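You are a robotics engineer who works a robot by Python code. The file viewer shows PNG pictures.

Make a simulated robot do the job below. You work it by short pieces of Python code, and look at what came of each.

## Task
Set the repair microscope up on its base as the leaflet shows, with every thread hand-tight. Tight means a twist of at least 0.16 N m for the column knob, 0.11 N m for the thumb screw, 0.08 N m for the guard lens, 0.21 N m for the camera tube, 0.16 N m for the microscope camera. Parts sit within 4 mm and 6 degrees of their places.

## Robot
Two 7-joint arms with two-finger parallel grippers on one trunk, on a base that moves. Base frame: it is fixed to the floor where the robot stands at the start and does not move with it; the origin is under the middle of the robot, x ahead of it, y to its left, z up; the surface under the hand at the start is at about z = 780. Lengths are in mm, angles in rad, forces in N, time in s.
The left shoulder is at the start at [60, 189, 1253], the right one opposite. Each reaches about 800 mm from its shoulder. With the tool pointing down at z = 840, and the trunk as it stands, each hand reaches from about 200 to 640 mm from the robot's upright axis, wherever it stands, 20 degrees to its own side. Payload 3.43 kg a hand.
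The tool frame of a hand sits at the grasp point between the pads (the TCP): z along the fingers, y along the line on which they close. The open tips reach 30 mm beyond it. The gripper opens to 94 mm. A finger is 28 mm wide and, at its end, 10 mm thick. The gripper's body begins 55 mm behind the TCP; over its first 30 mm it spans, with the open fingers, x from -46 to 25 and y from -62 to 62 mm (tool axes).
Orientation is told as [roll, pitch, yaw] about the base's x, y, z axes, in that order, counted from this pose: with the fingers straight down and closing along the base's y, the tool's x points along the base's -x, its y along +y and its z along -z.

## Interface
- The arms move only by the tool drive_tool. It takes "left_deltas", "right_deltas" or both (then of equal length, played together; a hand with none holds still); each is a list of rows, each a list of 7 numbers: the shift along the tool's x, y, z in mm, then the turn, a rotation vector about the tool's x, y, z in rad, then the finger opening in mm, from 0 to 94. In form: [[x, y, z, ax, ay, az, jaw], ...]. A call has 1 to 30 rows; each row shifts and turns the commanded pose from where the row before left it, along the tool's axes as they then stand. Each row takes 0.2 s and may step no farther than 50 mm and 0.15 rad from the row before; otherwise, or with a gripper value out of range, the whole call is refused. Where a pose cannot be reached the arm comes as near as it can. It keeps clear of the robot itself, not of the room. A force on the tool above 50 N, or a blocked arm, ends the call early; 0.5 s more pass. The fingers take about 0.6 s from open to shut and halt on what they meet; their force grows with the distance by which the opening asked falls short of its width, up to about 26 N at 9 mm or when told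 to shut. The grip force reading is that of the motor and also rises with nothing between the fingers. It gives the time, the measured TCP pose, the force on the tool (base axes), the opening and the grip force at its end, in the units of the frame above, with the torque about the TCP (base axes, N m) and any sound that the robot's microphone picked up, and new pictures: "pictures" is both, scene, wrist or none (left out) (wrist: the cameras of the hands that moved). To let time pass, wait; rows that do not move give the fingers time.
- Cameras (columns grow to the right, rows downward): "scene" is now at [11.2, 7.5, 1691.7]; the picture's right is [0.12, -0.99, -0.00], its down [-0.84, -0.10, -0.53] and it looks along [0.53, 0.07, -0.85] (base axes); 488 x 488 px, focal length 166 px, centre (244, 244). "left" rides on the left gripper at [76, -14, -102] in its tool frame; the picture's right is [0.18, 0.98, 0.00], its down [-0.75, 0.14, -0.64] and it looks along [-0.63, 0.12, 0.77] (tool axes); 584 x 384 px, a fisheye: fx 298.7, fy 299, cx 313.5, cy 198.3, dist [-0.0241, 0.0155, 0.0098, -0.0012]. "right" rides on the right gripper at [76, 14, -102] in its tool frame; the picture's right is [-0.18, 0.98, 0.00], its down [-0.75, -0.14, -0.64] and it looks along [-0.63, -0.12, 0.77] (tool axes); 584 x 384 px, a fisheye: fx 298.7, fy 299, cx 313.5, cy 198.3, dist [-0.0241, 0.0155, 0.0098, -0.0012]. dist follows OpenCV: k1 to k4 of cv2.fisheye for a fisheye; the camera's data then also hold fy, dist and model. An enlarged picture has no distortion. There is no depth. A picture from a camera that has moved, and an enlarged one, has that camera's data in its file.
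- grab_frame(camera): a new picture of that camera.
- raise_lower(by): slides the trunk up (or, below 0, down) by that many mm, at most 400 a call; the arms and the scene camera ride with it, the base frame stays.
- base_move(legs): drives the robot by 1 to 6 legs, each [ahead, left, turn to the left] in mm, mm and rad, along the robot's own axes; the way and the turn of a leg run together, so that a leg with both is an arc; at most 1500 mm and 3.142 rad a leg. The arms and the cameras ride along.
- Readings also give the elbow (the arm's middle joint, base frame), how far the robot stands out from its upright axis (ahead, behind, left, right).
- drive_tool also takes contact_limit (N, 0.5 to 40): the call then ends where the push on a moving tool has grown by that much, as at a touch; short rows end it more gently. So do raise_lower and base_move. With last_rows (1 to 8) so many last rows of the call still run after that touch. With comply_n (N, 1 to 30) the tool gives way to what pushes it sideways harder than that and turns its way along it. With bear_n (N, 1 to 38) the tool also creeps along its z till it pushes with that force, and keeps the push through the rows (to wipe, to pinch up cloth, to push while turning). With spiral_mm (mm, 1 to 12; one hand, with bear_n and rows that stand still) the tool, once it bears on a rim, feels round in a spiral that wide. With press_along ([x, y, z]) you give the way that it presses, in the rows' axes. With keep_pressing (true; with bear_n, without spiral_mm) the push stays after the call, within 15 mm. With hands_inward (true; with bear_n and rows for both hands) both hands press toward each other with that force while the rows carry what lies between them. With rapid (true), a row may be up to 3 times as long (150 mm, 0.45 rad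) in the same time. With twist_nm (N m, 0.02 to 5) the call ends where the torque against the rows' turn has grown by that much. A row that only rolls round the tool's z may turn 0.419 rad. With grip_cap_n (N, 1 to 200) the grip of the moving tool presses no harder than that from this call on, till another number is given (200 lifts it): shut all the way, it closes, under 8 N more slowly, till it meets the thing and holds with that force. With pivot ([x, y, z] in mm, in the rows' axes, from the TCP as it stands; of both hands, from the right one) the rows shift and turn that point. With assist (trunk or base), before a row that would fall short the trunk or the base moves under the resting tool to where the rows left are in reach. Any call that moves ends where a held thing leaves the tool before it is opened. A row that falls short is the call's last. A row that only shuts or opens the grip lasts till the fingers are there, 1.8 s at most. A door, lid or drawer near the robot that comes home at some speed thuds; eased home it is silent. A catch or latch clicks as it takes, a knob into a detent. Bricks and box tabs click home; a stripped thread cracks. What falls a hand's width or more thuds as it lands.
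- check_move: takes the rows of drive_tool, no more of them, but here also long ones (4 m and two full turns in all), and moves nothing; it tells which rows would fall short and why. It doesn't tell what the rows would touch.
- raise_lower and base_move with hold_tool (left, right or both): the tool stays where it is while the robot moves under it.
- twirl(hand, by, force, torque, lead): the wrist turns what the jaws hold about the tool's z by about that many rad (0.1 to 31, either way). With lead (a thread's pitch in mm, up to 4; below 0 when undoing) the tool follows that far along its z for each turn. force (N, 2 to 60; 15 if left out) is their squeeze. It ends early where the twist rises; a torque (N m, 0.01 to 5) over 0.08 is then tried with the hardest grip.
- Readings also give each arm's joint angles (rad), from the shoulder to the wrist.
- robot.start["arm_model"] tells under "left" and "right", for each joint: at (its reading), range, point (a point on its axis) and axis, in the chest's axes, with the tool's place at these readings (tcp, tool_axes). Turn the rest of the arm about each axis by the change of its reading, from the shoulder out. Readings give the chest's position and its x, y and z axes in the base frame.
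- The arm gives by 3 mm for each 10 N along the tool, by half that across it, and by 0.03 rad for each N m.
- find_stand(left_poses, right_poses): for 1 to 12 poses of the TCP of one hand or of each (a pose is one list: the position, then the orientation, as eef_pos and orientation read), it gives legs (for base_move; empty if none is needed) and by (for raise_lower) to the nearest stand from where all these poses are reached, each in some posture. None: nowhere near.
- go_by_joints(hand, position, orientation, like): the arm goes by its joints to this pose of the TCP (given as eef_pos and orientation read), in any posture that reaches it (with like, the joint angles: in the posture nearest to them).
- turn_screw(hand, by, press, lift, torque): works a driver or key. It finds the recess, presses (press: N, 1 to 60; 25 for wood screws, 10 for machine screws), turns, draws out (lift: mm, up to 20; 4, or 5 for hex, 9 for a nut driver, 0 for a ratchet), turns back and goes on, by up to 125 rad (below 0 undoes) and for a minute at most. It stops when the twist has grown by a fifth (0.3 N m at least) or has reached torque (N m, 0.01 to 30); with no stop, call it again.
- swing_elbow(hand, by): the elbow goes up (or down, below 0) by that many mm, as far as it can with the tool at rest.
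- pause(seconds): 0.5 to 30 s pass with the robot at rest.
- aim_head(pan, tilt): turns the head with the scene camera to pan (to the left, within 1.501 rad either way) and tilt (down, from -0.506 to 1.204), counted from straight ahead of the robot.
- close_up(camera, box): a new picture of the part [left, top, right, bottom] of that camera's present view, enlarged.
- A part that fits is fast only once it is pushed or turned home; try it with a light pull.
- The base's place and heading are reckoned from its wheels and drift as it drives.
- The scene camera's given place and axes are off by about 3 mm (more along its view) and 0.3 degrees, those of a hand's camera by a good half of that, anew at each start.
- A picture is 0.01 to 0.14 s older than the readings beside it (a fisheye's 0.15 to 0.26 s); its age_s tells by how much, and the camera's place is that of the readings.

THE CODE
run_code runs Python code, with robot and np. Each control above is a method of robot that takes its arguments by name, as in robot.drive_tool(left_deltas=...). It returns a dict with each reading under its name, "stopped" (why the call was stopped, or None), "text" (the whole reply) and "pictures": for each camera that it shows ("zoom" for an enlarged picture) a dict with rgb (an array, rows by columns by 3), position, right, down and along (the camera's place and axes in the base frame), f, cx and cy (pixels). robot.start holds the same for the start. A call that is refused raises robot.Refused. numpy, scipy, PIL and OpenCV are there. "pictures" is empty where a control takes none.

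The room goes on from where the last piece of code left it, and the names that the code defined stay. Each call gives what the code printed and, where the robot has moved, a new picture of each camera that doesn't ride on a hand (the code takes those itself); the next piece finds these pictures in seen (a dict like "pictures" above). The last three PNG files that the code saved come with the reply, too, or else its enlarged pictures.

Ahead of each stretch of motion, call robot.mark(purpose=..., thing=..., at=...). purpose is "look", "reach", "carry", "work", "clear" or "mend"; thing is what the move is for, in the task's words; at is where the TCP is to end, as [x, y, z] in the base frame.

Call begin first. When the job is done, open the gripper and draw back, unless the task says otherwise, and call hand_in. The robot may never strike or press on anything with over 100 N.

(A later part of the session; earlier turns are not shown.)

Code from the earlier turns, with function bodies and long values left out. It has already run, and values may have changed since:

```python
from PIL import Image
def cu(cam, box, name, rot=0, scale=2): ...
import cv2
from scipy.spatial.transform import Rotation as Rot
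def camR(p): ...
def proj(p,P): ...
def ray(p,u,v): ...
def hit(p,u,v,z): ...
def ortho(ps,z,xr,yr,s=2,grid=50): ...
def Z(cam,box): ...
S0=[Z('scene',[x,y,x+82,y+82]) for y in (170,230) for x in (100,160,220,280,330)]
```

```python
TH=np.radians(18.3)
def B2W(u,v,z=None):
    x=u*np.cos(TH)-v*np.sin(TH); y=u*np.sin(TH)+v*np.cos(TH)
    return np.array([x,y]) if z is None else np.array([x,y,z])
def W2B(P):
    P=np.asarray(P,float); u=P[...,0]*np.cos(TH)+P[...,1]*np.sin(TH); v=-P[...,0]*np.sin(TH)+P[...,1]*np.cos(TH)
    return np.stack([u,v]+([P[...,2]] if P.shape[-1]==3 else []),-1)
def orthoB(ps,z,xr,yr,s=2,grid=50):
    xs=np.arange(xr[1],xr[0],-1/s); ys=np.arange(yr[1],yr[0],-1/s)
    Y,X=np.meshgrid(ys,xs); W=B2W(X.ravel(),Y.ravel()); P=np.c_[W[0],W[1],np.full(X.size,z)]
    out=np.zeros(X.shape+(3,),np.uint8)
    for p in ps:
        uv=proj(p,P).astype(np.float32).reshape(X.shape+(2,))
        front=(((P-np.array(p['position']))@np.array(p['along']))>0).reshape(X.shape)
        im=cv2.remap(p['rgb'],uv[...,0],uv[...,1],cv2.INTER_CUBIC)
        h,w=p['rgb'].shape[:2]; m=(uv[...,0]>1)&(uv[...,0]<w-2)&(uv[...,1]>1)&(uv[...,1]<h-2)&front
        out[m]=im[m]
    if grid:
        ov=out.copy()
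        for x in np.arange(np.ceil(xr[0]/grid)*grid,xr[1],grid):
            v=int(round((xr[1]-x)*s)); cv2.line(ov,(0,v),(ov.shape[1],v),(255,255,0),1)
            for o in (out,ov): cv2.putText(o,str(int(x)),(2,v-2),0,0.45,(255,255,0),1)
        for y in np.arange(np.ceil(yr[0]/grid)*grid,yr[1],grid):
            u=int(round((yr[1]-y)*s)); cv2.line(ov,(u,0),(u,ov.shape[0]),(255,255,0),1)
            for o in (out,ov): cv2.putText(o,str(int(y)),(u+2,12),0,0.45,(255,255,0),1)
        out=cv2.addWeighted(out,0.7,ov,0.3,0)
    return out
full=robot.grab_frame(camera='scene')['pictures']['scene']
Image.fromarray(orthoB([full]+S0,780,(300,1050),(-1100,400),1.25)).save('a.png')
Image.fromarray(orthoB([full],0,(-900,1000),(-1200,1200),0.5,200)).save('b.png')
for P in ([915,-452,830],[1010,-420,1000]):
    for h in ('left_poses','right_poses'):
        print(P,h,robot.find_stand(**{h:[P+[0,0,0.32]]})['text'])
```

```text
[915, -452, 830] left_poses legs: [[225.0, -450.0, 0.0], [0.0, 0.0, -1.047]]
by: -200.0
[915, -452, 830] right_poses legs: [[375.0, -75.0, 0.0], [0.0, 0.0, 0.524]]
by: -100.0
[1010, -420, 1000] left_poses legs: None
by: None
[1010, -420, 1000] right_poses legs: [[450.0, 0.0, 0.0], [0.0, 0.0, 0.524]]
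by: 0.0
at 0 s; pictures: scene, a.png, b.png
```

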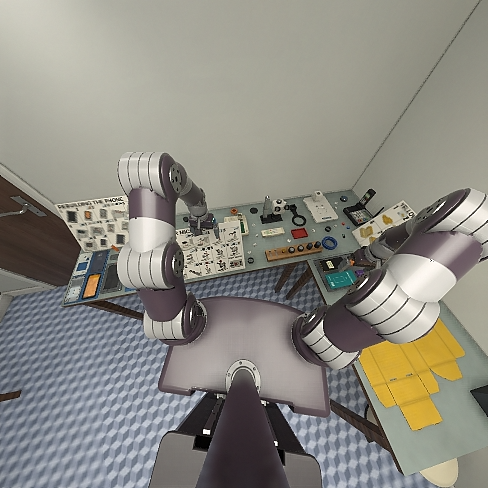

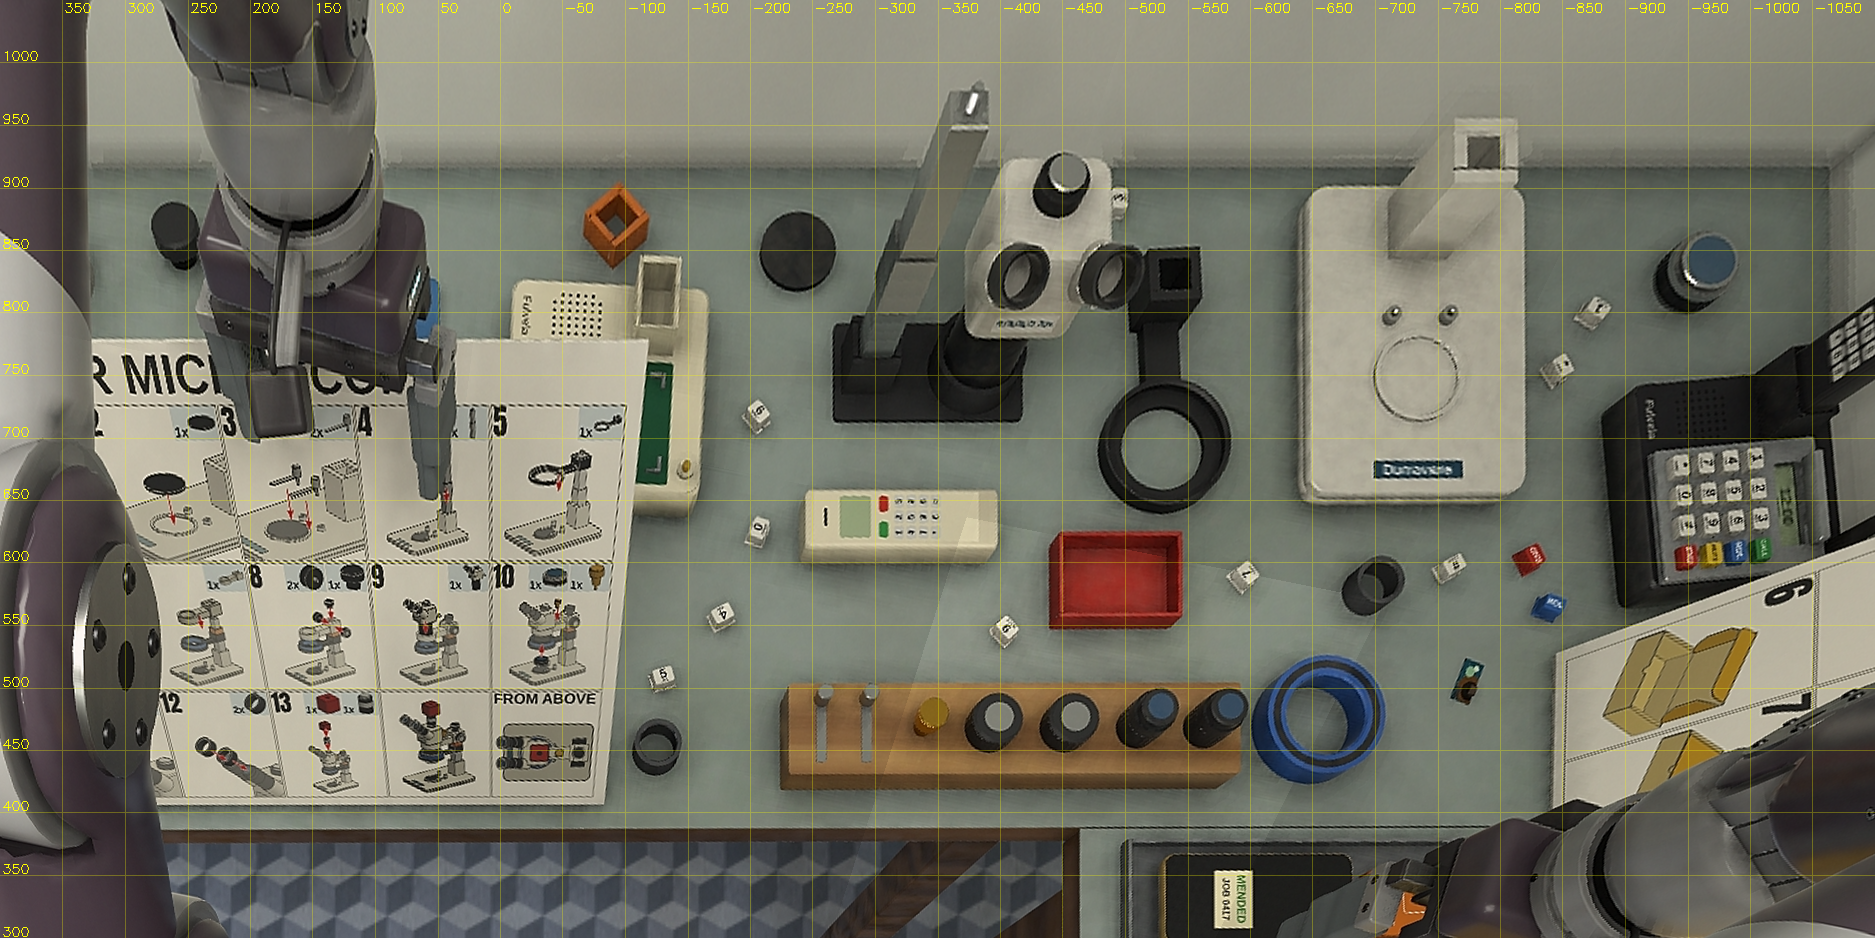

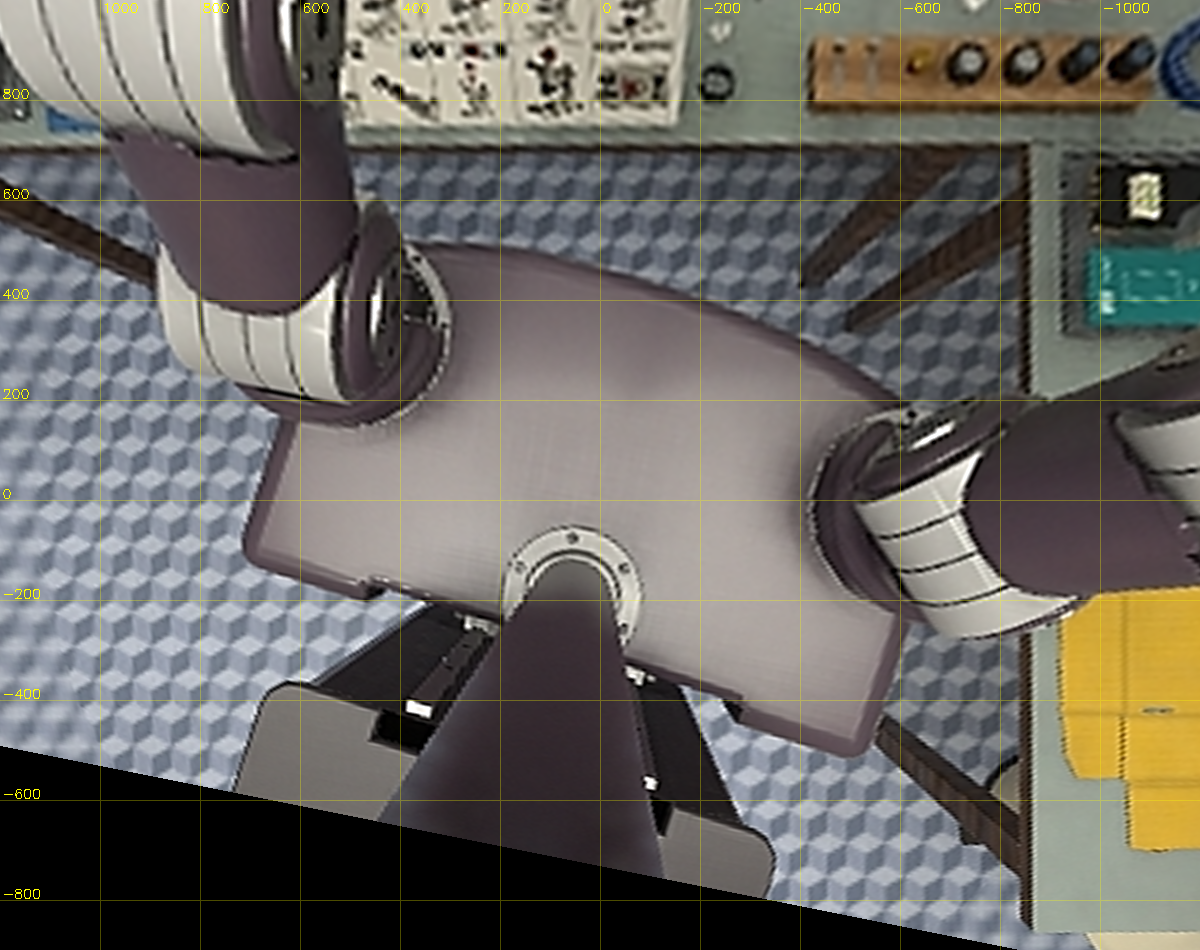

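```python
pl=cu('scene',[255,255,335,335],'a.png',0)
p2=cu('scene',[150,380,340,488],'b.png',0)
for P in ([1500,0,1000],[1200,0,1000],[1100,300,1000],[-300,-1300,900],[-200,-1000,900]):
    print(P,robot.find_stand(right_poses=[P+[0,0,0.32]])['text'].replace('\n',' '))
print(robot.check_move(right_deltas=[[-300,0,0,0,0,0,94]])['text'])
print(robot.check_move(right_deltas=[[-600,0,0,0,0,0,94]]))
```

```text
[1500, 0, 1000] legs: None by: None
[1200, 0, 1000] legs: None by: None
[1100, 300, 1000] legs: None by: None
[-300, -1300, 900] legs: [[-525.0, -675.0, 0.0], [0.0, 0.0, 0.262]] by: -100.0
[-200, -1000, 900] legs: [[-75.0, -375.0, 0.0], [0.0, 0.0, -0.262]] by: 0.0
right hand would fall short: row 1 (row 1: joint 6 at its end (1 is at the shoulder); short by 102.0 mm and 0.0 rad; no clear posture reaches the last pose from here; it does with the base 100.0 mm ahead and 0.0 to the left; it does with the tool turned by [0.0, -0.524, 0.0] rad about the base axes; with assist the robot looks for a place from which the rows are in reach)
{'stopped': None, 'text': 'right hand would fall short: row 1 (row 1: joint 6 at its end (1 is at the shoulder); short by 402.0 mm and 0.0 rad; no clear posture reaches the last pose from here; it does with the base 450.0 mm ahead and 0.0 to the left; with assist the robot looks for a place from which the rows are in reach)', 'right hand would fall short': 'row 1 (row 1: joint 6 at its end (1 is at the shoulder); short by 402.0 mm and 0.0 rad; no clear posture reaches the last pose from here; it does with the base 450.0 mm ahead and 0.0 to the left; with assist the robot looks for a place from which the rows are in reach)', 'pictures': {}}
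at 0 s; pictures: scene, a.png, b.png
```

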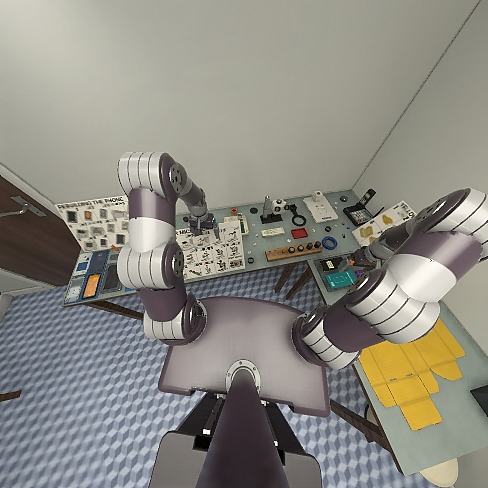

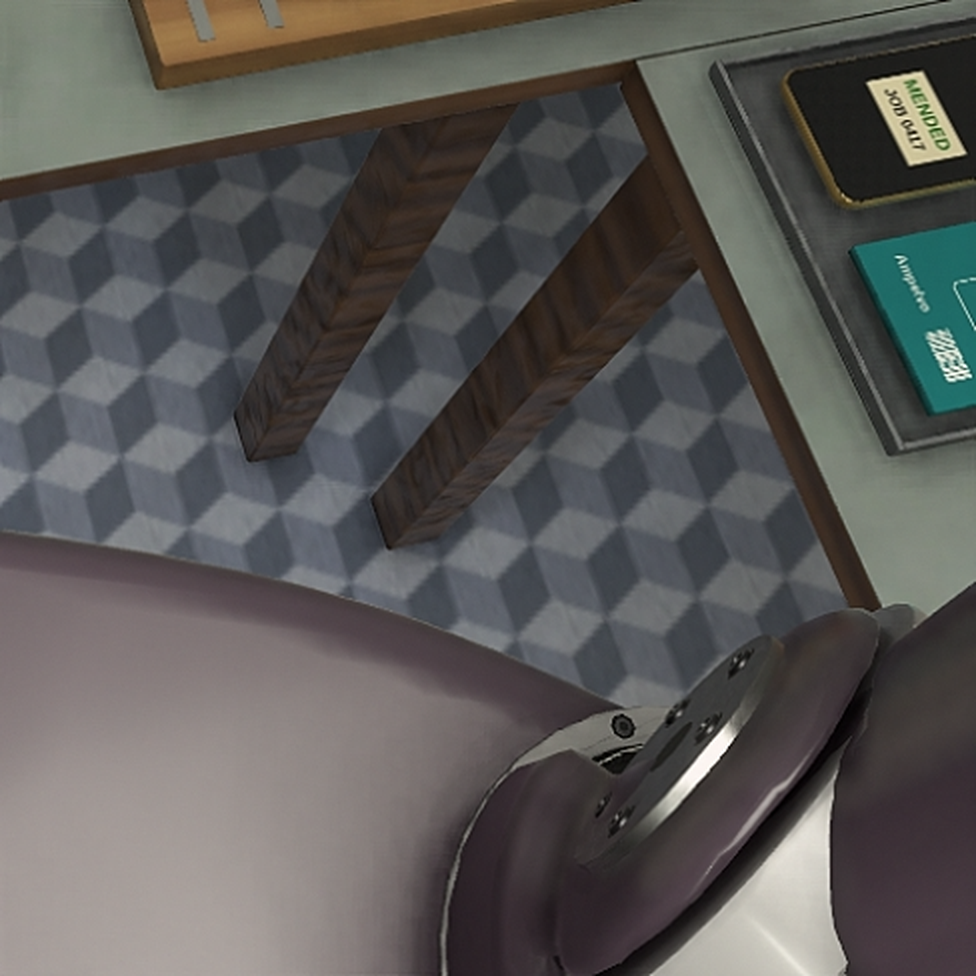

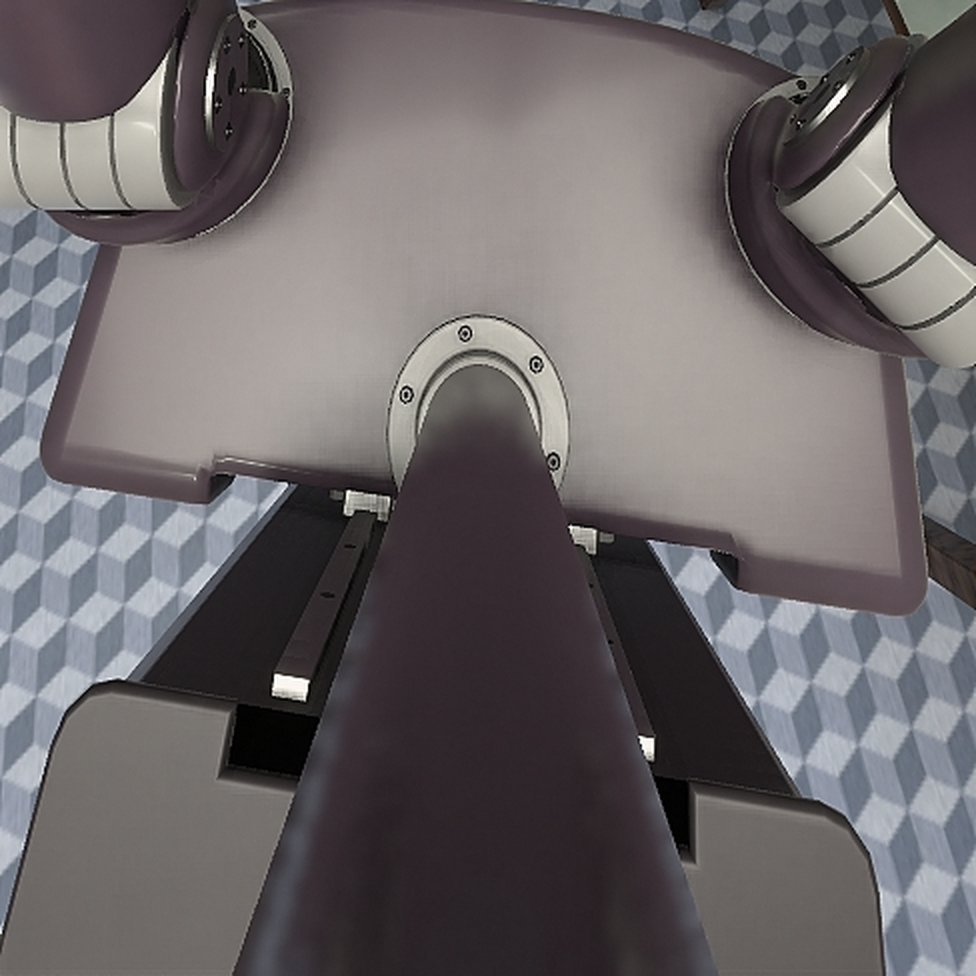

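```python
for uv in [(235,415),(248,461),(293,455),(372,502),(388,548),(433,541)]:
    print(W2B(hit(pl,uv[0]/2,uv[1]/2,0)))
AM=robot.start['arm_model']
class Arm:
    def __init__(s,h):
        m=AM[h]; s.h=h; s.at=np.array(m['at']); s.rng=np.array(m['range']); s.pt=np.array(m['point']); s.ax=np.array(m['axis']); s.ax/=np.linalg.norm(s.ax,axis=1)[:,None]
        s.tcp=np.array(m['tcp']); s.R=Rot.from_matrix(np.array(m['tool_axes']).T).as_matrix()
        s.K=[np.array([[0,-a[2],a[1]],[a[2],0,-a[0]],[-a[1],a[0],0]]) for a in s.ax]
    def fk(s,q,full=False):
        R=np.eye(3); t=np.zeros(3); pts=[]; axs=[]
        for i in range(7):
            pts.append(R@s.pt[i]+t); axs.append(R@s.ax[i])
            d=q[i]-s.at[i]; K=s.K[i]; Ri=np.eye(3)+np.sin(d)*K+(1-np.cos(d))*K@K
            t=t+R@(s.pt[i]-Ri@s.pt[i]); R=R@Ri
        p=R@s.tcp+t; Rt=R@s.R
        return (p,Rt,np.array(pts),np.array(axs)) if full else (p,Rt)
    def ik(s,p,R,q0,it=80,mar=0.02):
        q=np.clip(np.array(q0,float),s.rng[:,0]+mar,s.rng[:,1]-mar)
        for k in range(it):
            pp,RR,pts,axs=s.fk(q,True)
            e=np.r_[p-pp,200*Rot.from_matrix(R@RR.T).as_rotvec()]
            if np.linalg.norm(e)<0.2: break
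            J=np.r_[np.cross(axs,pp-pts).T,200*axs.T]
            free=np.ones(7,bool)
            for _ in range(3):
                Jf=J*free; dq=Jf.T@np.linalg.solve(Jf@Jf.T+(25+0.5*np.linalg.norm(e))*np.eye(6),e)
                bad=((q<=s.rng[:,0]+mar+1e-6)&(dq<0))|((q>=s.rng[:,1]-mar-1e-6)&(dq>0))
                if not bad.any(): break
                free&=~bad
            m=np.abs(dq).max()
            if m>0.3: dq*=0.3/m
            q=np.clip(q+dq,s.rng[:,0]+mar,s.rng[:,1]-mar)
        return q,np.linalg.norm(e)
ARM={h:Arm(h) for h in ('left','right')}
A=ARM['right']
p,R,pts,axs=A.fk(np.zeros(7),True); print(p,R,pts,axs,sep='\n')
# reach of a vertical tool vs height under the shoulder
Rd=np.diag([-1.,1,-1])
for dz in (-600,-550,-500,-450,-400,-350,-300,-250,-200,-150,-100):
    q=np.array([0,0.8,0.3,1.2,0,0.6,0]); best=None
    for r in range(300,620,4):
        q2,e=A.ik(np.array([58+r,-188,dz]),Rd,q,mar=0.01)
        if e<0.5: q=q2; best=r
        elif best: break
    print(dz,best,q)
```

```text
[ 460.42 -401.94    0.  ]
[ 421.16 -401.27    0.  ]
[ 418.57 -439.48    0.  ]
[ 368.75 -491.35    0.  ]
[ 330.97 -492.03    0.  ]
[ 329.06 -529.8     0.  ]
[  57.   -187.75  793.61]
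[[ 1. -0. -0.]
 [ 0.  1.  0.]
 [ 0. -0.  1.]]
[[  58.3  -188.2   -99.4 ]
 [  58.14 -188.22    0.6 ]
 [  57.93 -188.12  159.37]
 [  92.41 -187.99  318.19]
 [  57.65 -188.01  404.66]
 [  57.36 -187.78  588.61]
 [  57.24 -187.81  658.61]]
[[ 0. -0. -1.]
 [-0.  1. -0.]
 [-0.  1. -0.]
 [-0.  1. -0.]
 [-0.  0.  1.]
 [-0.  1. -0.]
 [-0.  0.  1.]]
-600 444 [-0.    2.3  -0.22  0.34  0.    0.71  0.  ]
-550 484 [-0.    2.19 -0.22  0.34  0.    0.82  0.  ]
-500 516 [-0.    2.09 -0.22  0.34  0.    0.92  0.  ]
-450 540 [-0.    1.92 -0.17  0.44  0.    0.95  0.  ]
-400 552 [-0.    1.66  0.01  0.53  0.    0.94  0.  ]
-350 560 [-0.    1.53 -0.03  0.69  0.    0.95  0.  ]
-300 560 [-0.    1.43 -0.14  0.9   0.    0.95  0.  ]
-250 548 [-0.    1.18  0.04  0.97  0.    0.95  0.  ]
-200 532 [-0.    1.07 -0.07  1.19  0.    0.95  0.  ]
-150 504 [-0.    0.92 -0.12  1.4   0.    0.95  0.  ]
-100 460 [-0.    0.68 -0.07  1.58  0.    0.95  0.  ]
at 0 s; pictures: none, as the robot has not moved
```

```python
R0=np.diag([-1.,1,-1])
def o2R(o): return Rot.from_euler('xyz',o).as_matrix()@R0
def R2o(R): return Rot.from_matrix(R@R0.T).as_euler('xyz')
ST=dict(robot.start)
def upd(r):
    for k,v in r.items():
        if k not in('pictures',): ST[k]=v
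    return r
def pose(h): return np.array(ST[h+'_eef_pos'],float), o2R(ST[h+'_orientation'])
def mkrows(p,R,tg):
    rows=[]
    for (p2,R2,j) in tg:
        rows.append(list(map(float,np.r_[R.T@(np.asarray(p2)-p),Rot.from_matrix(R.T@R2).as_rotvec(),j]))); p,R=np.asarray(p2,float),R2
    return rows
def Rz_(z,x):
    z=np.array(z,float); z/=np.linalg.norm(z); x=np.array(x,float); x-=z*(x@z); x/=np.linalg.norm(x); return np.c_[x,np.cross(z,x),z]
def tri(obs):
    A_=np.zeros((3,3)); b=np.zeros(3)
    for p,u,v in obs:
        d=ray(p,u,v); M=np.eye(3)-np.outer(d,d); A_+=M; b+=M@np.array(p['position'])
    X=np.linalg.solve(A_,b); return X,[np.round(proj(p,X)[0]-[u,v],1) for p,u,v in obs]
pa=Z('scene',[215,218,255,258]); pb=Z('left',[120,0,400,200])
# panel 4/5 corner, panel 9/10 corner
X1,e=tri([(pa,200/2,263/2),(pb,584-654/2,584-154/2)]); print(W2B(X1),e)
X2,e=tri([(pa,265/2,625/2),(pb,584-636/2,584-469/2)]); print(W2B(X2),e)
X3,e=tri([(pa,622/2,572/2),(pb,584-926/2,584-430/2)]); print(W2B(X3),e)
p,R=pose('right')
for z in (1000,950,900):
    Rb=Rz_([-0.5,0.87,0],[0,0,-1])
    tg=[(np.array([340,-350,z]),Rz_([0,1,-0.3],[0,0,1]),0),(np.array([250,-100,z]),Rz_([0,1,0],[0,0,1]),0)]+[(np.array([x,-50,z]),Rz_([-0.5,0.87,0],[0,0,1]),0) for x in range(240,-140,-20)]
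    print(z,robot.check_move(right_deltas=mkrows(p,R,tg))['text'])
```

```text
[ 528.54    6.27 1029.39] [array([0.5, 3.5]), array([0.3, 3.4])]
[486.53   5.8  958.14] [array([-0.3,  0.6]), array([-0.3,  0.5])]
[487.33 -72.08 954.35] [array([-0.1,  0.3]), array([-0. ,  0.2])]
1000 right hand would fall short: row 1, 2, 3, 4, 5, 6, 7, 8, 9, 10, 11, 12, 13, 14, 15, 16, 17, 18, 19, 20, 21 (row 1: joint 6 at its end (1 is at the shoulder); short by 64.0 mm and 1.344 rad; no clear posture reaches the last pose from here; it does with the base 0.0 mm ahead and 100.0 to the left and the trunk moved by 150.0; with assist the robot looks for a place from which the rows are in reach)
950 right hand would fall short: row 1, 2, 3, 4, 5, 6, 7, 8, 9, 10, 11, 17, 18, 19, 20, 21 (row 1: joint 6 at its end (1 is at the shoulder); short by 89.0 mm and 1.292 rad; no clear posture reaches the last pose from here; it does with the base 0.0 mm ahead and 100.0 to the left; with assist the robot looks for a place from which the rows are in reach)
900 right hand would fall short: row 1, 2, 3, 4, 5, 6, 7, 8, 9, 10, 11, 17, 18, 19, 20, 21 (row 1: joint 6 at its end (1 is at the shoulder); short by 115.0 mm and 1.239 rad; no clear posture reaches the last pose from here; it does with the base -100.0 mm ahead and 0.0 to the left; with assist the robot looks for a place from which the rows are in reach)
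at 0 s; pictures: scene, 057_zoom.png, 058_zoom.png
```

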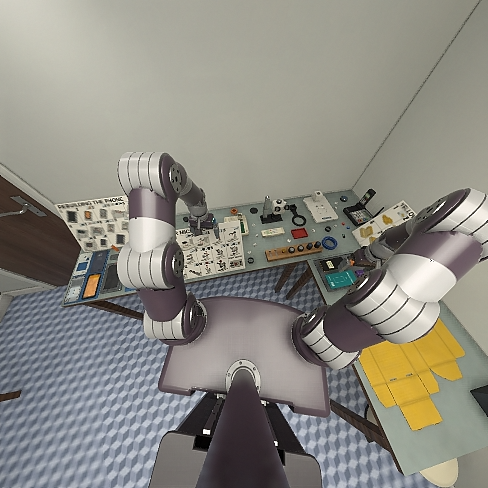

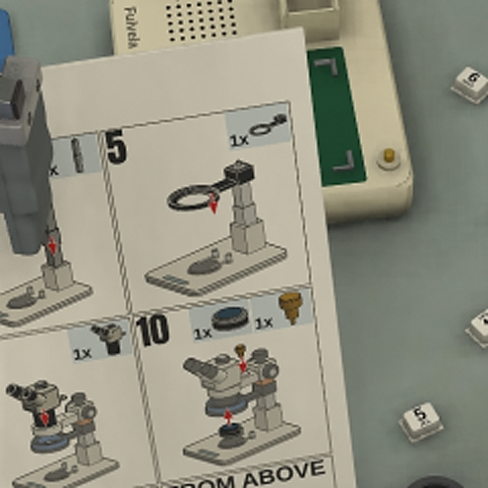

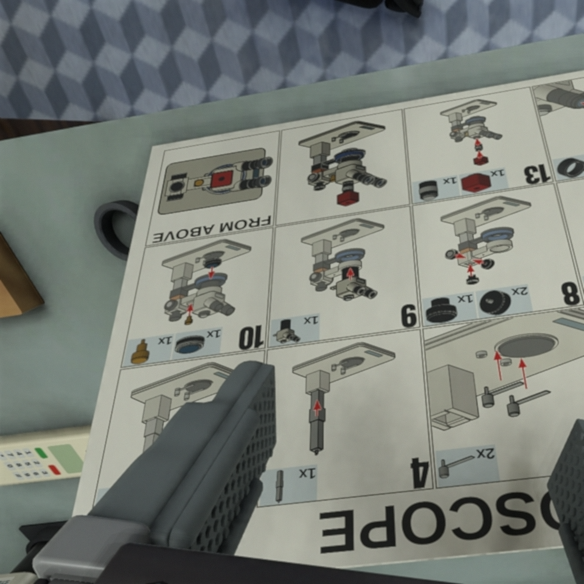

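```python
n_=np.cross(X2-X3,B2W(405,0,780)-X3); n_/=np.linalg.norm(n_)
def hitpl(p,u,v,P0,n):
    d=ray(p,u,v); o=np.array(p['position']); return o+d*((P0-o)@n)/(d@n)
print('top right',W2B(hitpl(pa,605/2,57/2,X3,n_)))
CH=np.array(ST['chest position'])
def Rp(a,yaw=0): # pitch inward by a
    return Rot.from_euler('z',yaw).as_matrix()@Rot.from_euler('y',a).as_matrix()@R0
p,R=pose('right')
for xx in (120,80,40):
    q=np.array(ST['right_joint angles'])
    tg=[(np.array([330,-200,900.]),Rp(0),0),(np.array([200,-188,800.]),Rp(0.9),0),(np.array([xx,-188,800.]),Rp(1.3),0)]+[(np.array([xx,-188,z]),Rp(1.3),0) for z in range(820,1140,15)]
    ok=[]
    for t in tg:
        q,e=A.ik(t[0]-CH,t[1],q); ok.append(int(e))
    print(xx,ok); print(robot.check_move(right_deltas=mkrows(p,R,tg))['text'])
```

```text
top right [ 538.22  -80.33 1064.71]
120 [0, 0, 14, 11, 8, 6, 3, 1, 0, 0, 0, 0, 0, 0, 1, 4, 7, 10, 14, 20, 21, 27, 34, 42, 51]
right hand would fall short: row 3, 4, 5, 18, 19, 20, 21, 22, 23, 24, 25 (row 3: joint 6 at its end (1 is at the shoulder); short by 15.0 mm and 0.087 rad; the last pose is in reach with the trunk moved by 150.0 mm; with assist the robot looks for a place from which the rows are in reach)
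80 [0, 0, 0, 0, 0, 0, 0, 0, 0, 0, 0, 0, 0, 0, 0, 0, 0, 0, 0, 0, 0, 1, 9, 18, 28]
right hand would fall short: row 12, 13, 14, 15, 16, 17, 18, 19, 20, 21, 22, 23, 24, 25 (row 12: the arm would meet the robot's body; short by 8.0 mm and 0.0 rad; no clear posture reaches the last pose from here; it does with the base 71.0 mm ahead and 71.0 to the left and the trunk moved by 150.0; with assist the robot looks for a place from which the rows are in reach)
40 [0, 0, 0, 0, 0, 0, 0, 0, 0, 0, 0, 0, 0, 0, 0, 0, 0, 0, 0, 0, 0, 0, 0, 0, 6]
right hand would fall short: row 12, 13, 14, 15, 16, 17, 18, 19, 20, 21, 22, 23, 24, 25 (row 12: the arm would meet the robot's body; short by 9.0 mm and 0.0 rad; no clear posture reaches the last pose from here; it does with the base 71.0 mm ahead and 71.0 to the left and the trunk moved by 150.0; with assist the robot looks for a place from which the rows are in reach)
at 0 s; pictures: scene
```

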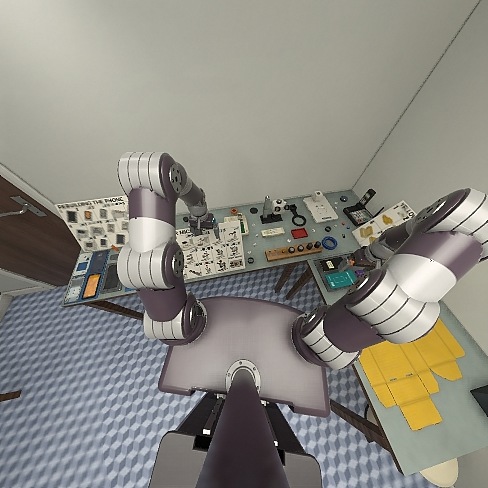

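```python
from scipy.spatial.transform import Slerp
def Rb(yaw=0,pitch=0,roll=0):
    "tool orientation in bench axes: pitch<0 points the fingers forward (away), then yaw"
    return Rot.from_euler('z',TH+yaw).as_matrix()@Rot.from_euler('y',pitch).as_matrix()@Rot.from_euler('x',roll).as_matrix()@R0
def path(p,R,j,wps,v=45.,w=0.135,n=None,blend=30.,ease=True):
    "wps: list of (pos,R,jaw); rounded corners, eased ends -> list of (p,R,jaw) per row"
    P=[np.asarray(p,float)]+[np.asarray(a[0],float) for a in wps]; Rs=[R]+[a[1] for a in wps]; J=[j]+[a[2] for a in wps]
    c=[max(np.linalg.norm(P[i+1]-P[i])/v,np.linalg.norm(Rot.from_matrix(Rs[i].T@Rs[i+1]).as_rotvec())/w,1e-3) for i in range(len(P)-1)]
    s=np.r_[0,np.cumsum(c)]; T=s[-1]; P=np.array(P); sl=Slerp(s,Rot.from_matrix(np.array(Rs)))
    def pos(t):
        x=np.array([np.interp(t,s,P[:,k]) for k in range(3)])
        for i in range(1,len(P)-1):
            b=min(blend/v,0.45*c[i-1],0.45*c[i])
            if b>1e-6 and abs(t-s[i])<b:
                a=P[i]+(P[i-1]-P[i])*b/c[i-1]; d=P[i]+(P[i+1]-P[i])*b/c[i]; f=(t-s[i]+b)/(2*b)
                x=(1-f)**2*a+2*f*(1-f)*P[i]+f*f*d
        return x
    if n is None: n=max(2,int(np.ceil(T+(1.5 if ease else 0))))
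    wt=np.ones(n)
    if ease and n>=4: wt[0]=0.5; wt[-1]=0.35; wt[-2]=0.75
    ts=np.minimum(np.cumsum(wt)/wt.sum()*T,T)
    return [(pos(t),sl([t]).as_matrix()[0],float(np.interp(t,s,J))) for t in ts]
JAW={'left':94.,'right':94.}
def brief(r,h='right'):
    p=np.array(r[h+'_eef_pos']); R=o2R(r[h+'_orientation']); Rz=Rot.from_euler('z',-TH).as_matrix()
    print(f"t={r['t']} {h} B={W2B(p)} eul={np.degrees(R2o(Rz@R))} F={Rz@np.array(r[h+'_contact_force'])} T={Rz@np.array(r[h+'_ft_torque'])} w={r[h+'_width']} g={r[h+'_gripper_force']} q={np.array(r[h+'_joint angles'])} chest={r['chest position'][2]} stopped={r['stopped']}")
    extra=[k for k in r if k not in robot.start and k!='pictures']
    for k in extra: print('   ',k,':',r[k])
def drive(h,tg,check=True,**kw):
    p,R=pose(h); rows=mkrows(p,R,tg); r=None
    for i in range(0,len(rows),30):
        part=rows[i:i+30]
        if check:
            c=robot.check_move(**{h+'_deltas':part})['text']
            if 'fall short' in c: print('CHECK:',c); raise RuntimeError('short')
        r=upd(robot.drive_tool(**{h+'_deltas':part},**kw)); JAW[h]=part[-1][6]
        if r['stopped']: break
    return r
robot.mark(purpose='reach',thing='stage plate (get ready to drive up to the bench)',at=[300,-290,1160])
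r=upd(robot.raise_lower(by=90)); print(r['text'])
pL,RL=pose('left'); pR,RR=pose('right')
tl=path(pL,RL,94,[([330,400,1165],RL,94),([170,480,1165],RL,94),([0,490,1165],RL,94)],blend=80)
tr=path(pR,RR,94,[([290,-300,1160],RR,80)],n=len(tl))
rl=mkrows(pL,RL,tl); rr=mkrows(pR,RR,tr)
c=robot.check_move(left_deltas=rl,right_deltas=rr)['text']; print(c)
if 'fall short' not in c:
    r=upd(robot.drive_tool(left_deltas=rl,right_deltas=rr)); JAW['right']=80; print(r['text'])
    fl=robot.grab_frame(camera='left')['pictures']['left']; Image.fromarray(fl['rgb']).rotate(180).resize((1168,768),Image.LANCZOS).save('a.png')
```

```text
t: 1.7
left_eef_pos: [440.7, 233.0, 1162.8]
left_orientation: [0.002, 0.003, 0.0]
left_contact_force: [-0.2, -0.3, -0.8]
left_ft_torque: [-0.04, 0.02, 0.02]
left_width: 94.2
left_gripper_force: 0.1
left_joint angles: [0.119, 0.443, 0.33, 1.784, -0.002, 0.585, -0.117]
left_elbow: [264.5, 212.1, 1574.3]
right_eef_pos: [339.9, -414.0, 1157.1]
right_orientation: [0.002, 0.002, -0.002]
right_contact_force: [0.4, 0.1, -0.3]
right_ft_torque: [0.0, 0.0, 0.01]
right_width: 93.9
right_gripper_force: 0.1
right_joint angles: [0.679, 0.346, 0.436, 1.827, 0.0, 0.532, -0.679]
right_elbow: [210.6, -309.7, 1582.2]
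trunk travel left (down, up): [-915.0, 75.0]
robot x, y, heading: [1.8, -1.4, 0.002]
stands out: [488.0, 230.0, 295.0, 476.0]
chest position: [2.8, -0.3, 1341.5]
chest axes: [[1.0, 0.0, -0.0018], [0.0, 1.0, 0.0006], [0.0018, -0.0006, 1.0]]
head pan, tilt: [0.122, 1.007]
every row is in reach
t: 5.0
left_eef_pos: [-1.7, 491.2, 1162.0]
left_orientation: [0.0, -0.001, 0.0]
left_contact_force: [-0.9, 1.2, 0.1]
left_ft_torque: [-0.01, 0.0, 0.0]
left_width: 94.2
left_gripper_force: 0.2
left_joint angles: [1.772, 0.236, 0.44, 2.033, 0.0, 0.431, -1.772]
left_elbow: [29.9, 349.6, 1601.7]
right_eef_pos: [288.6, -300.0, 1161.1]
right_orientation: [-0.003, 0.002, -0.001]
right_contact_force: [0.0, 0.6, -0.4]
right_ft_torque: [-0.03, 0.0, 0.02]
right_width: 80.3
right_gripper_force: 0.0
right_joint angles: [0.452, 0.068, 0.548, 2.185, -0.009, 0.34, -0.443]
right_elbow: [179.1, -246.4, 1610.9]
left joints allow a turn about the tool's z of: [1.222, -4.712]
right joints allow a turn about the tool's z of: [3.316, -2.443]
trunk travel left (down, up): [-915.0, 75.0]
robot x, y, heading: [1.8, -1.4, 0.002]
stands out: [340.0, 230.0, 554.0, 355.0]
chest position: [0.1, 1.4, 1342.2]
chest axes: [[1.0, 0.0, -0.0001], [0.0, 1.0, -0.0005], [0.0001, 0.0005, 1.0]]
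head pan, tilt: [0.122, 1.007]
at 5 s; pictures: scene, a.png
```

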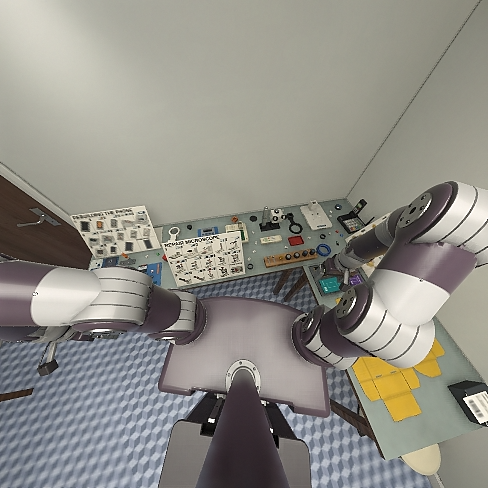

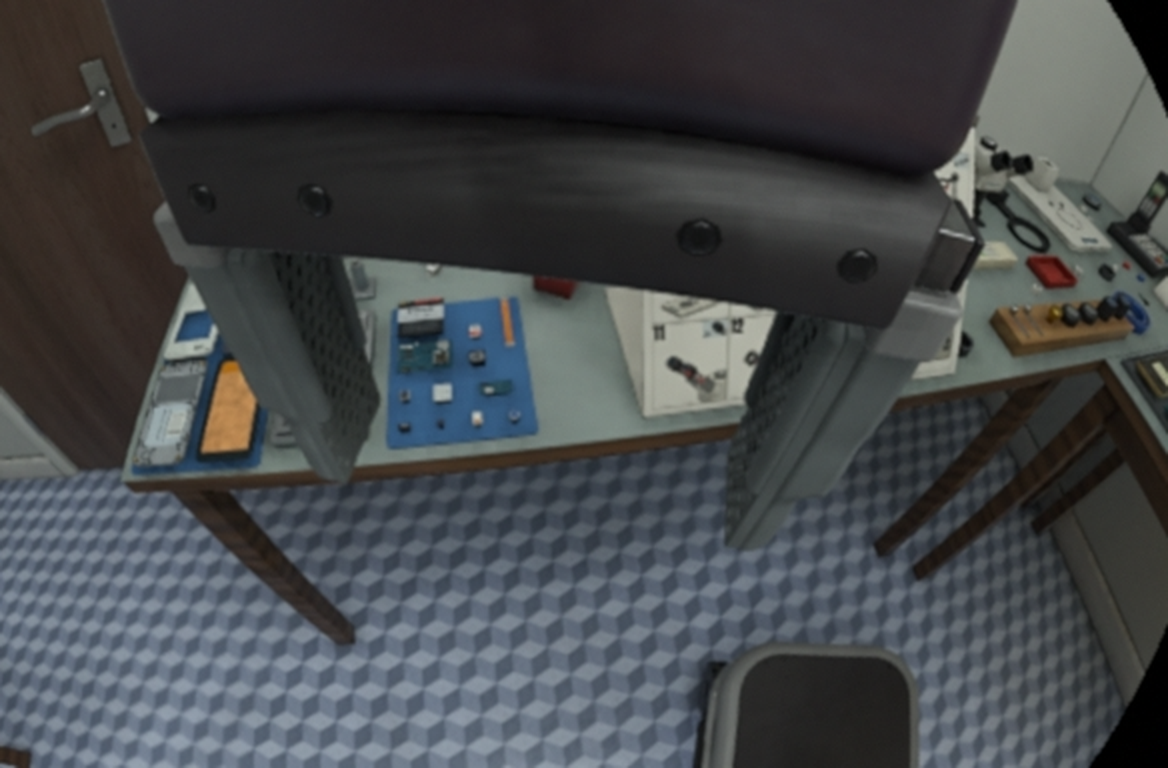

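```python
pb=cu('left',[110,0,250,70],'a.png',180)
ps=cu('scene',[150,205,250,265],'b.png',0)
S1=[Z('scene',[x,y,x+82,y+82]) for y in (170,230) for x in (100,160,220,280,330)]
Image.fromarray(orthoB(S1,780,(350,1050),(-400,700),1.6)).save('c.png')
```

```text
at 5 s; pictures: a.png, b.png, c.png
```

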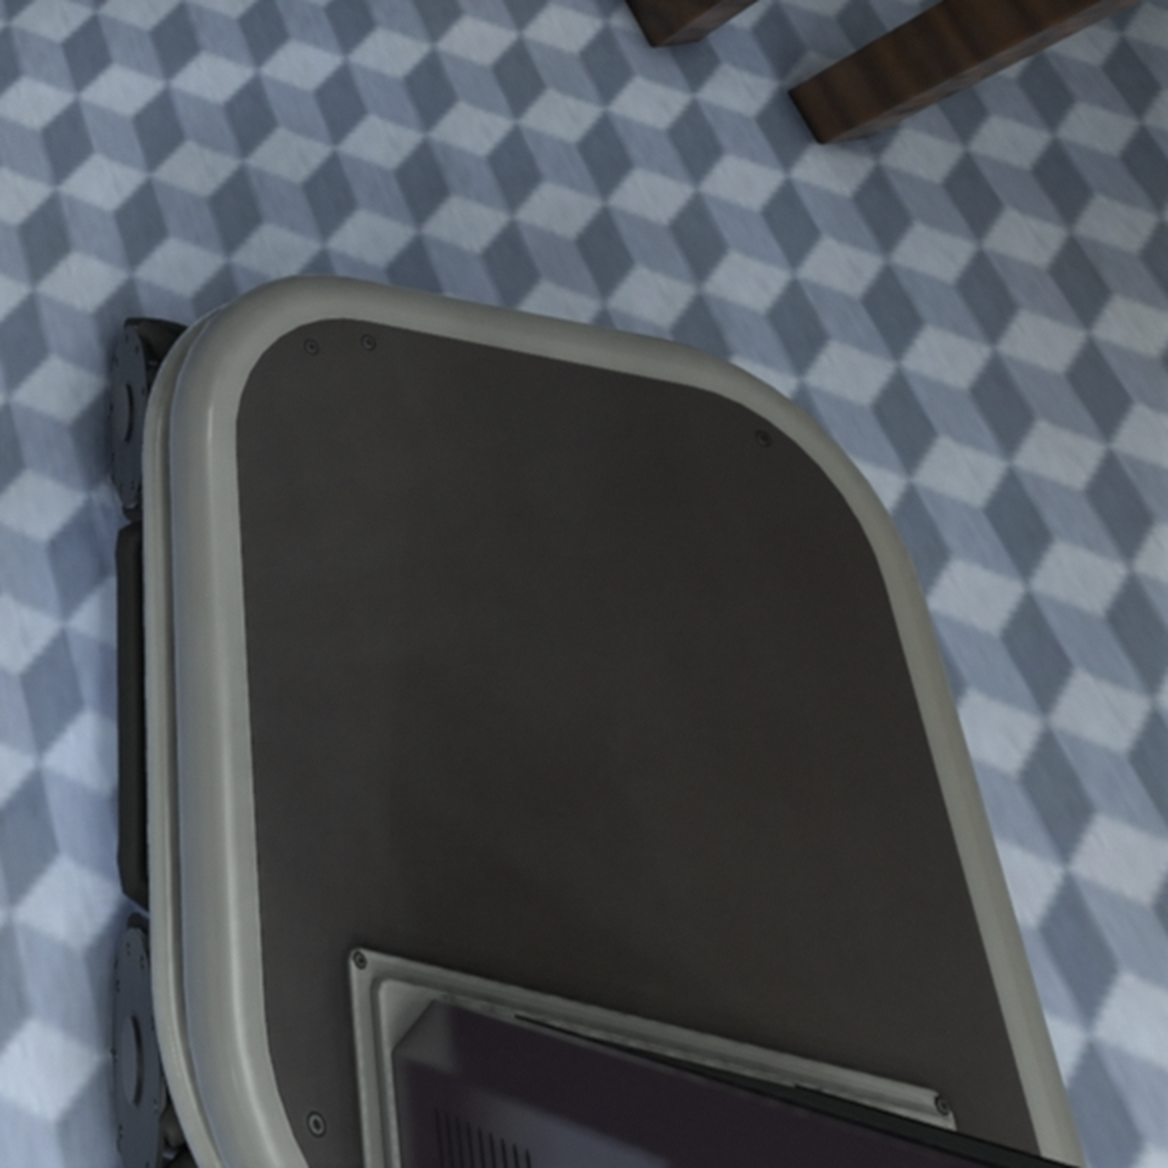

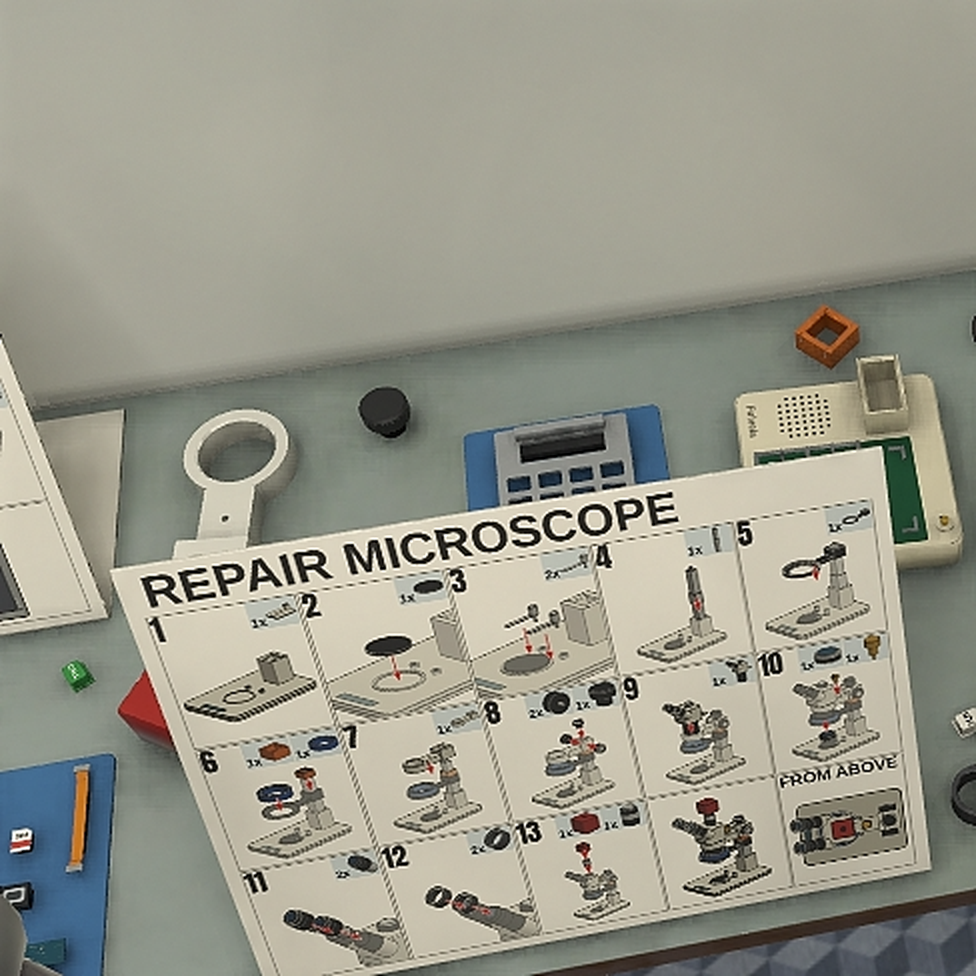

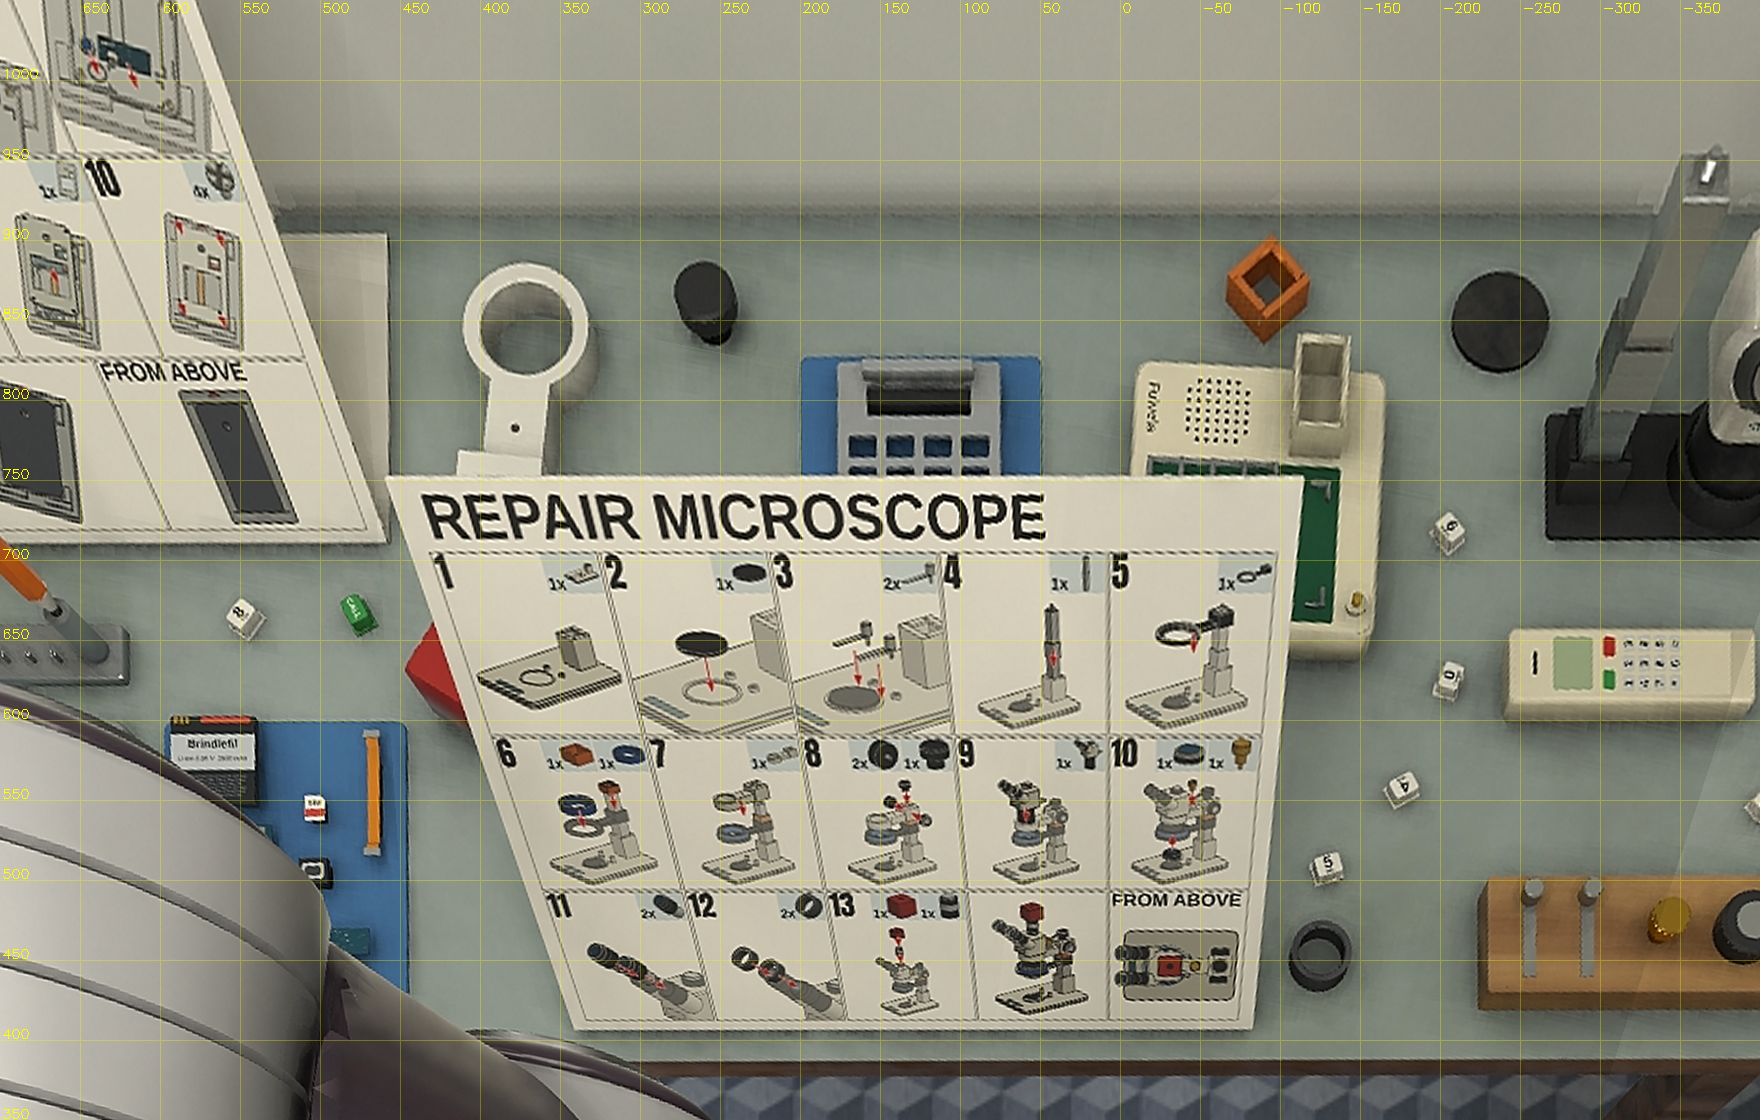

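```python
f=lambda x,y,z: hit(pb,584-x/2,584-y/2,z)
for z in (150,200,250,300):
    print(z,f(240,500,z),f(262,950,z),f(880,560,z),f(1035,1150,z),'| plate',f(352,948,z),f(952,1095,z),'| col',f(440,1000,z),f(393,1050,z))
for z in (60,75,90): print('wheel',z,f(112,410,z),f(125,410,z),f(118,700,z),f(135,1060,z),f(128,320,z))
for z in (140,170,200): print('rim',z,f(146,600,z),f(500,302,z),f(950,700,z))
print(W2B(f(652,46,0)),W2B(f(822,143,0)),W2B(f(789,92,0)))
pq=cu('left',[0,0,200,120],'a.png',180)
```

```text
150 [105.27 142.63 150.  ] [-99.17 143.84 150.  ] [ 145.07 -236.72  150.  ] [-102.55 -232.71  150.  ] | plate [-89.56  96.55 150.  ] [ -89.52 -198.62  150.  ] | col [-101.52   53.28  150.  ] [-125.17   79.9   150.  ]
200 [ 96.97 157.67 200.  ] [-98.29 158.82 200.  ] [ 134.99 -204.65  200.  ] [-101.52 -200.82  200.  ] | plate [-89.12 113.66 200.  ] [ -89.08 -168.27  200.  ] | col [-100.54   72.33  200.  ] [-123.13   97.75  200.  ]
250 [ 88.68 172.71 250.  ] [-97.41 173.81 250.  ] [ 124.9  -172.59  250.  ] [-100.49 -168.94  250.  ] | plate [-88.67 130.77 250.  ] [ -88.63 -137.91  250.  ] | col [-99.56  91.38 250.  ] [-121.08  115.61  250.  ]
300 [ 80.38 187.75 300.  ] [-96.54 188.79 300.  ] [ 114.82 -140.52  300.  ] [ -99.46 -137.05  300.  ] | plate [-88.22 147.87 300.  ] [ -88.19 -107.56  300.  ] | col [-98.57 110.43 300.  ] [-119.04  133.46  300.  ]
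wheel 60 [157.54 199.27  60.  ] [159.18 190.43  60.  ] [ -1.27 197.11  60.  ] [-159.32  189.72   60.  ] [216.31 187.47  60.  ]
wheel 75 [154.58 202.74  75.  ] [156.21 194.01  75.  ] [ -2.25 200.61  75.  ] [-158.32  193.3    75.  ] [212.62 191.09  75.  ]
wheel 90 [151.63 206.2   90.  ] [153.23 197.59  90.  ] [ -3.22 204.1   90.  ] [-157.33  196.89   90.  ] [208.93 194.7   90.  ]
rim 140 [ 44.63 198.57 140.  ] [253.49 -39.24 140.  ] [  82.47 -261.06  140.  ]
rim 170 [ 41.31 206.02 170.  ] [244.6  -25.44 170.  ] [  78.14 -241.34  170.  ]
rim 200 [ 38.   213.47 200.  ] [235.71 -11.65 200.  ] [  73.82 -221.62  200.  ]
[ 412.26 -412.48    0.  ] [ 321.09 -504.58    0.  ] [ 361.86 -503.      0.  ]
at 5 s; pictures: a.png
```

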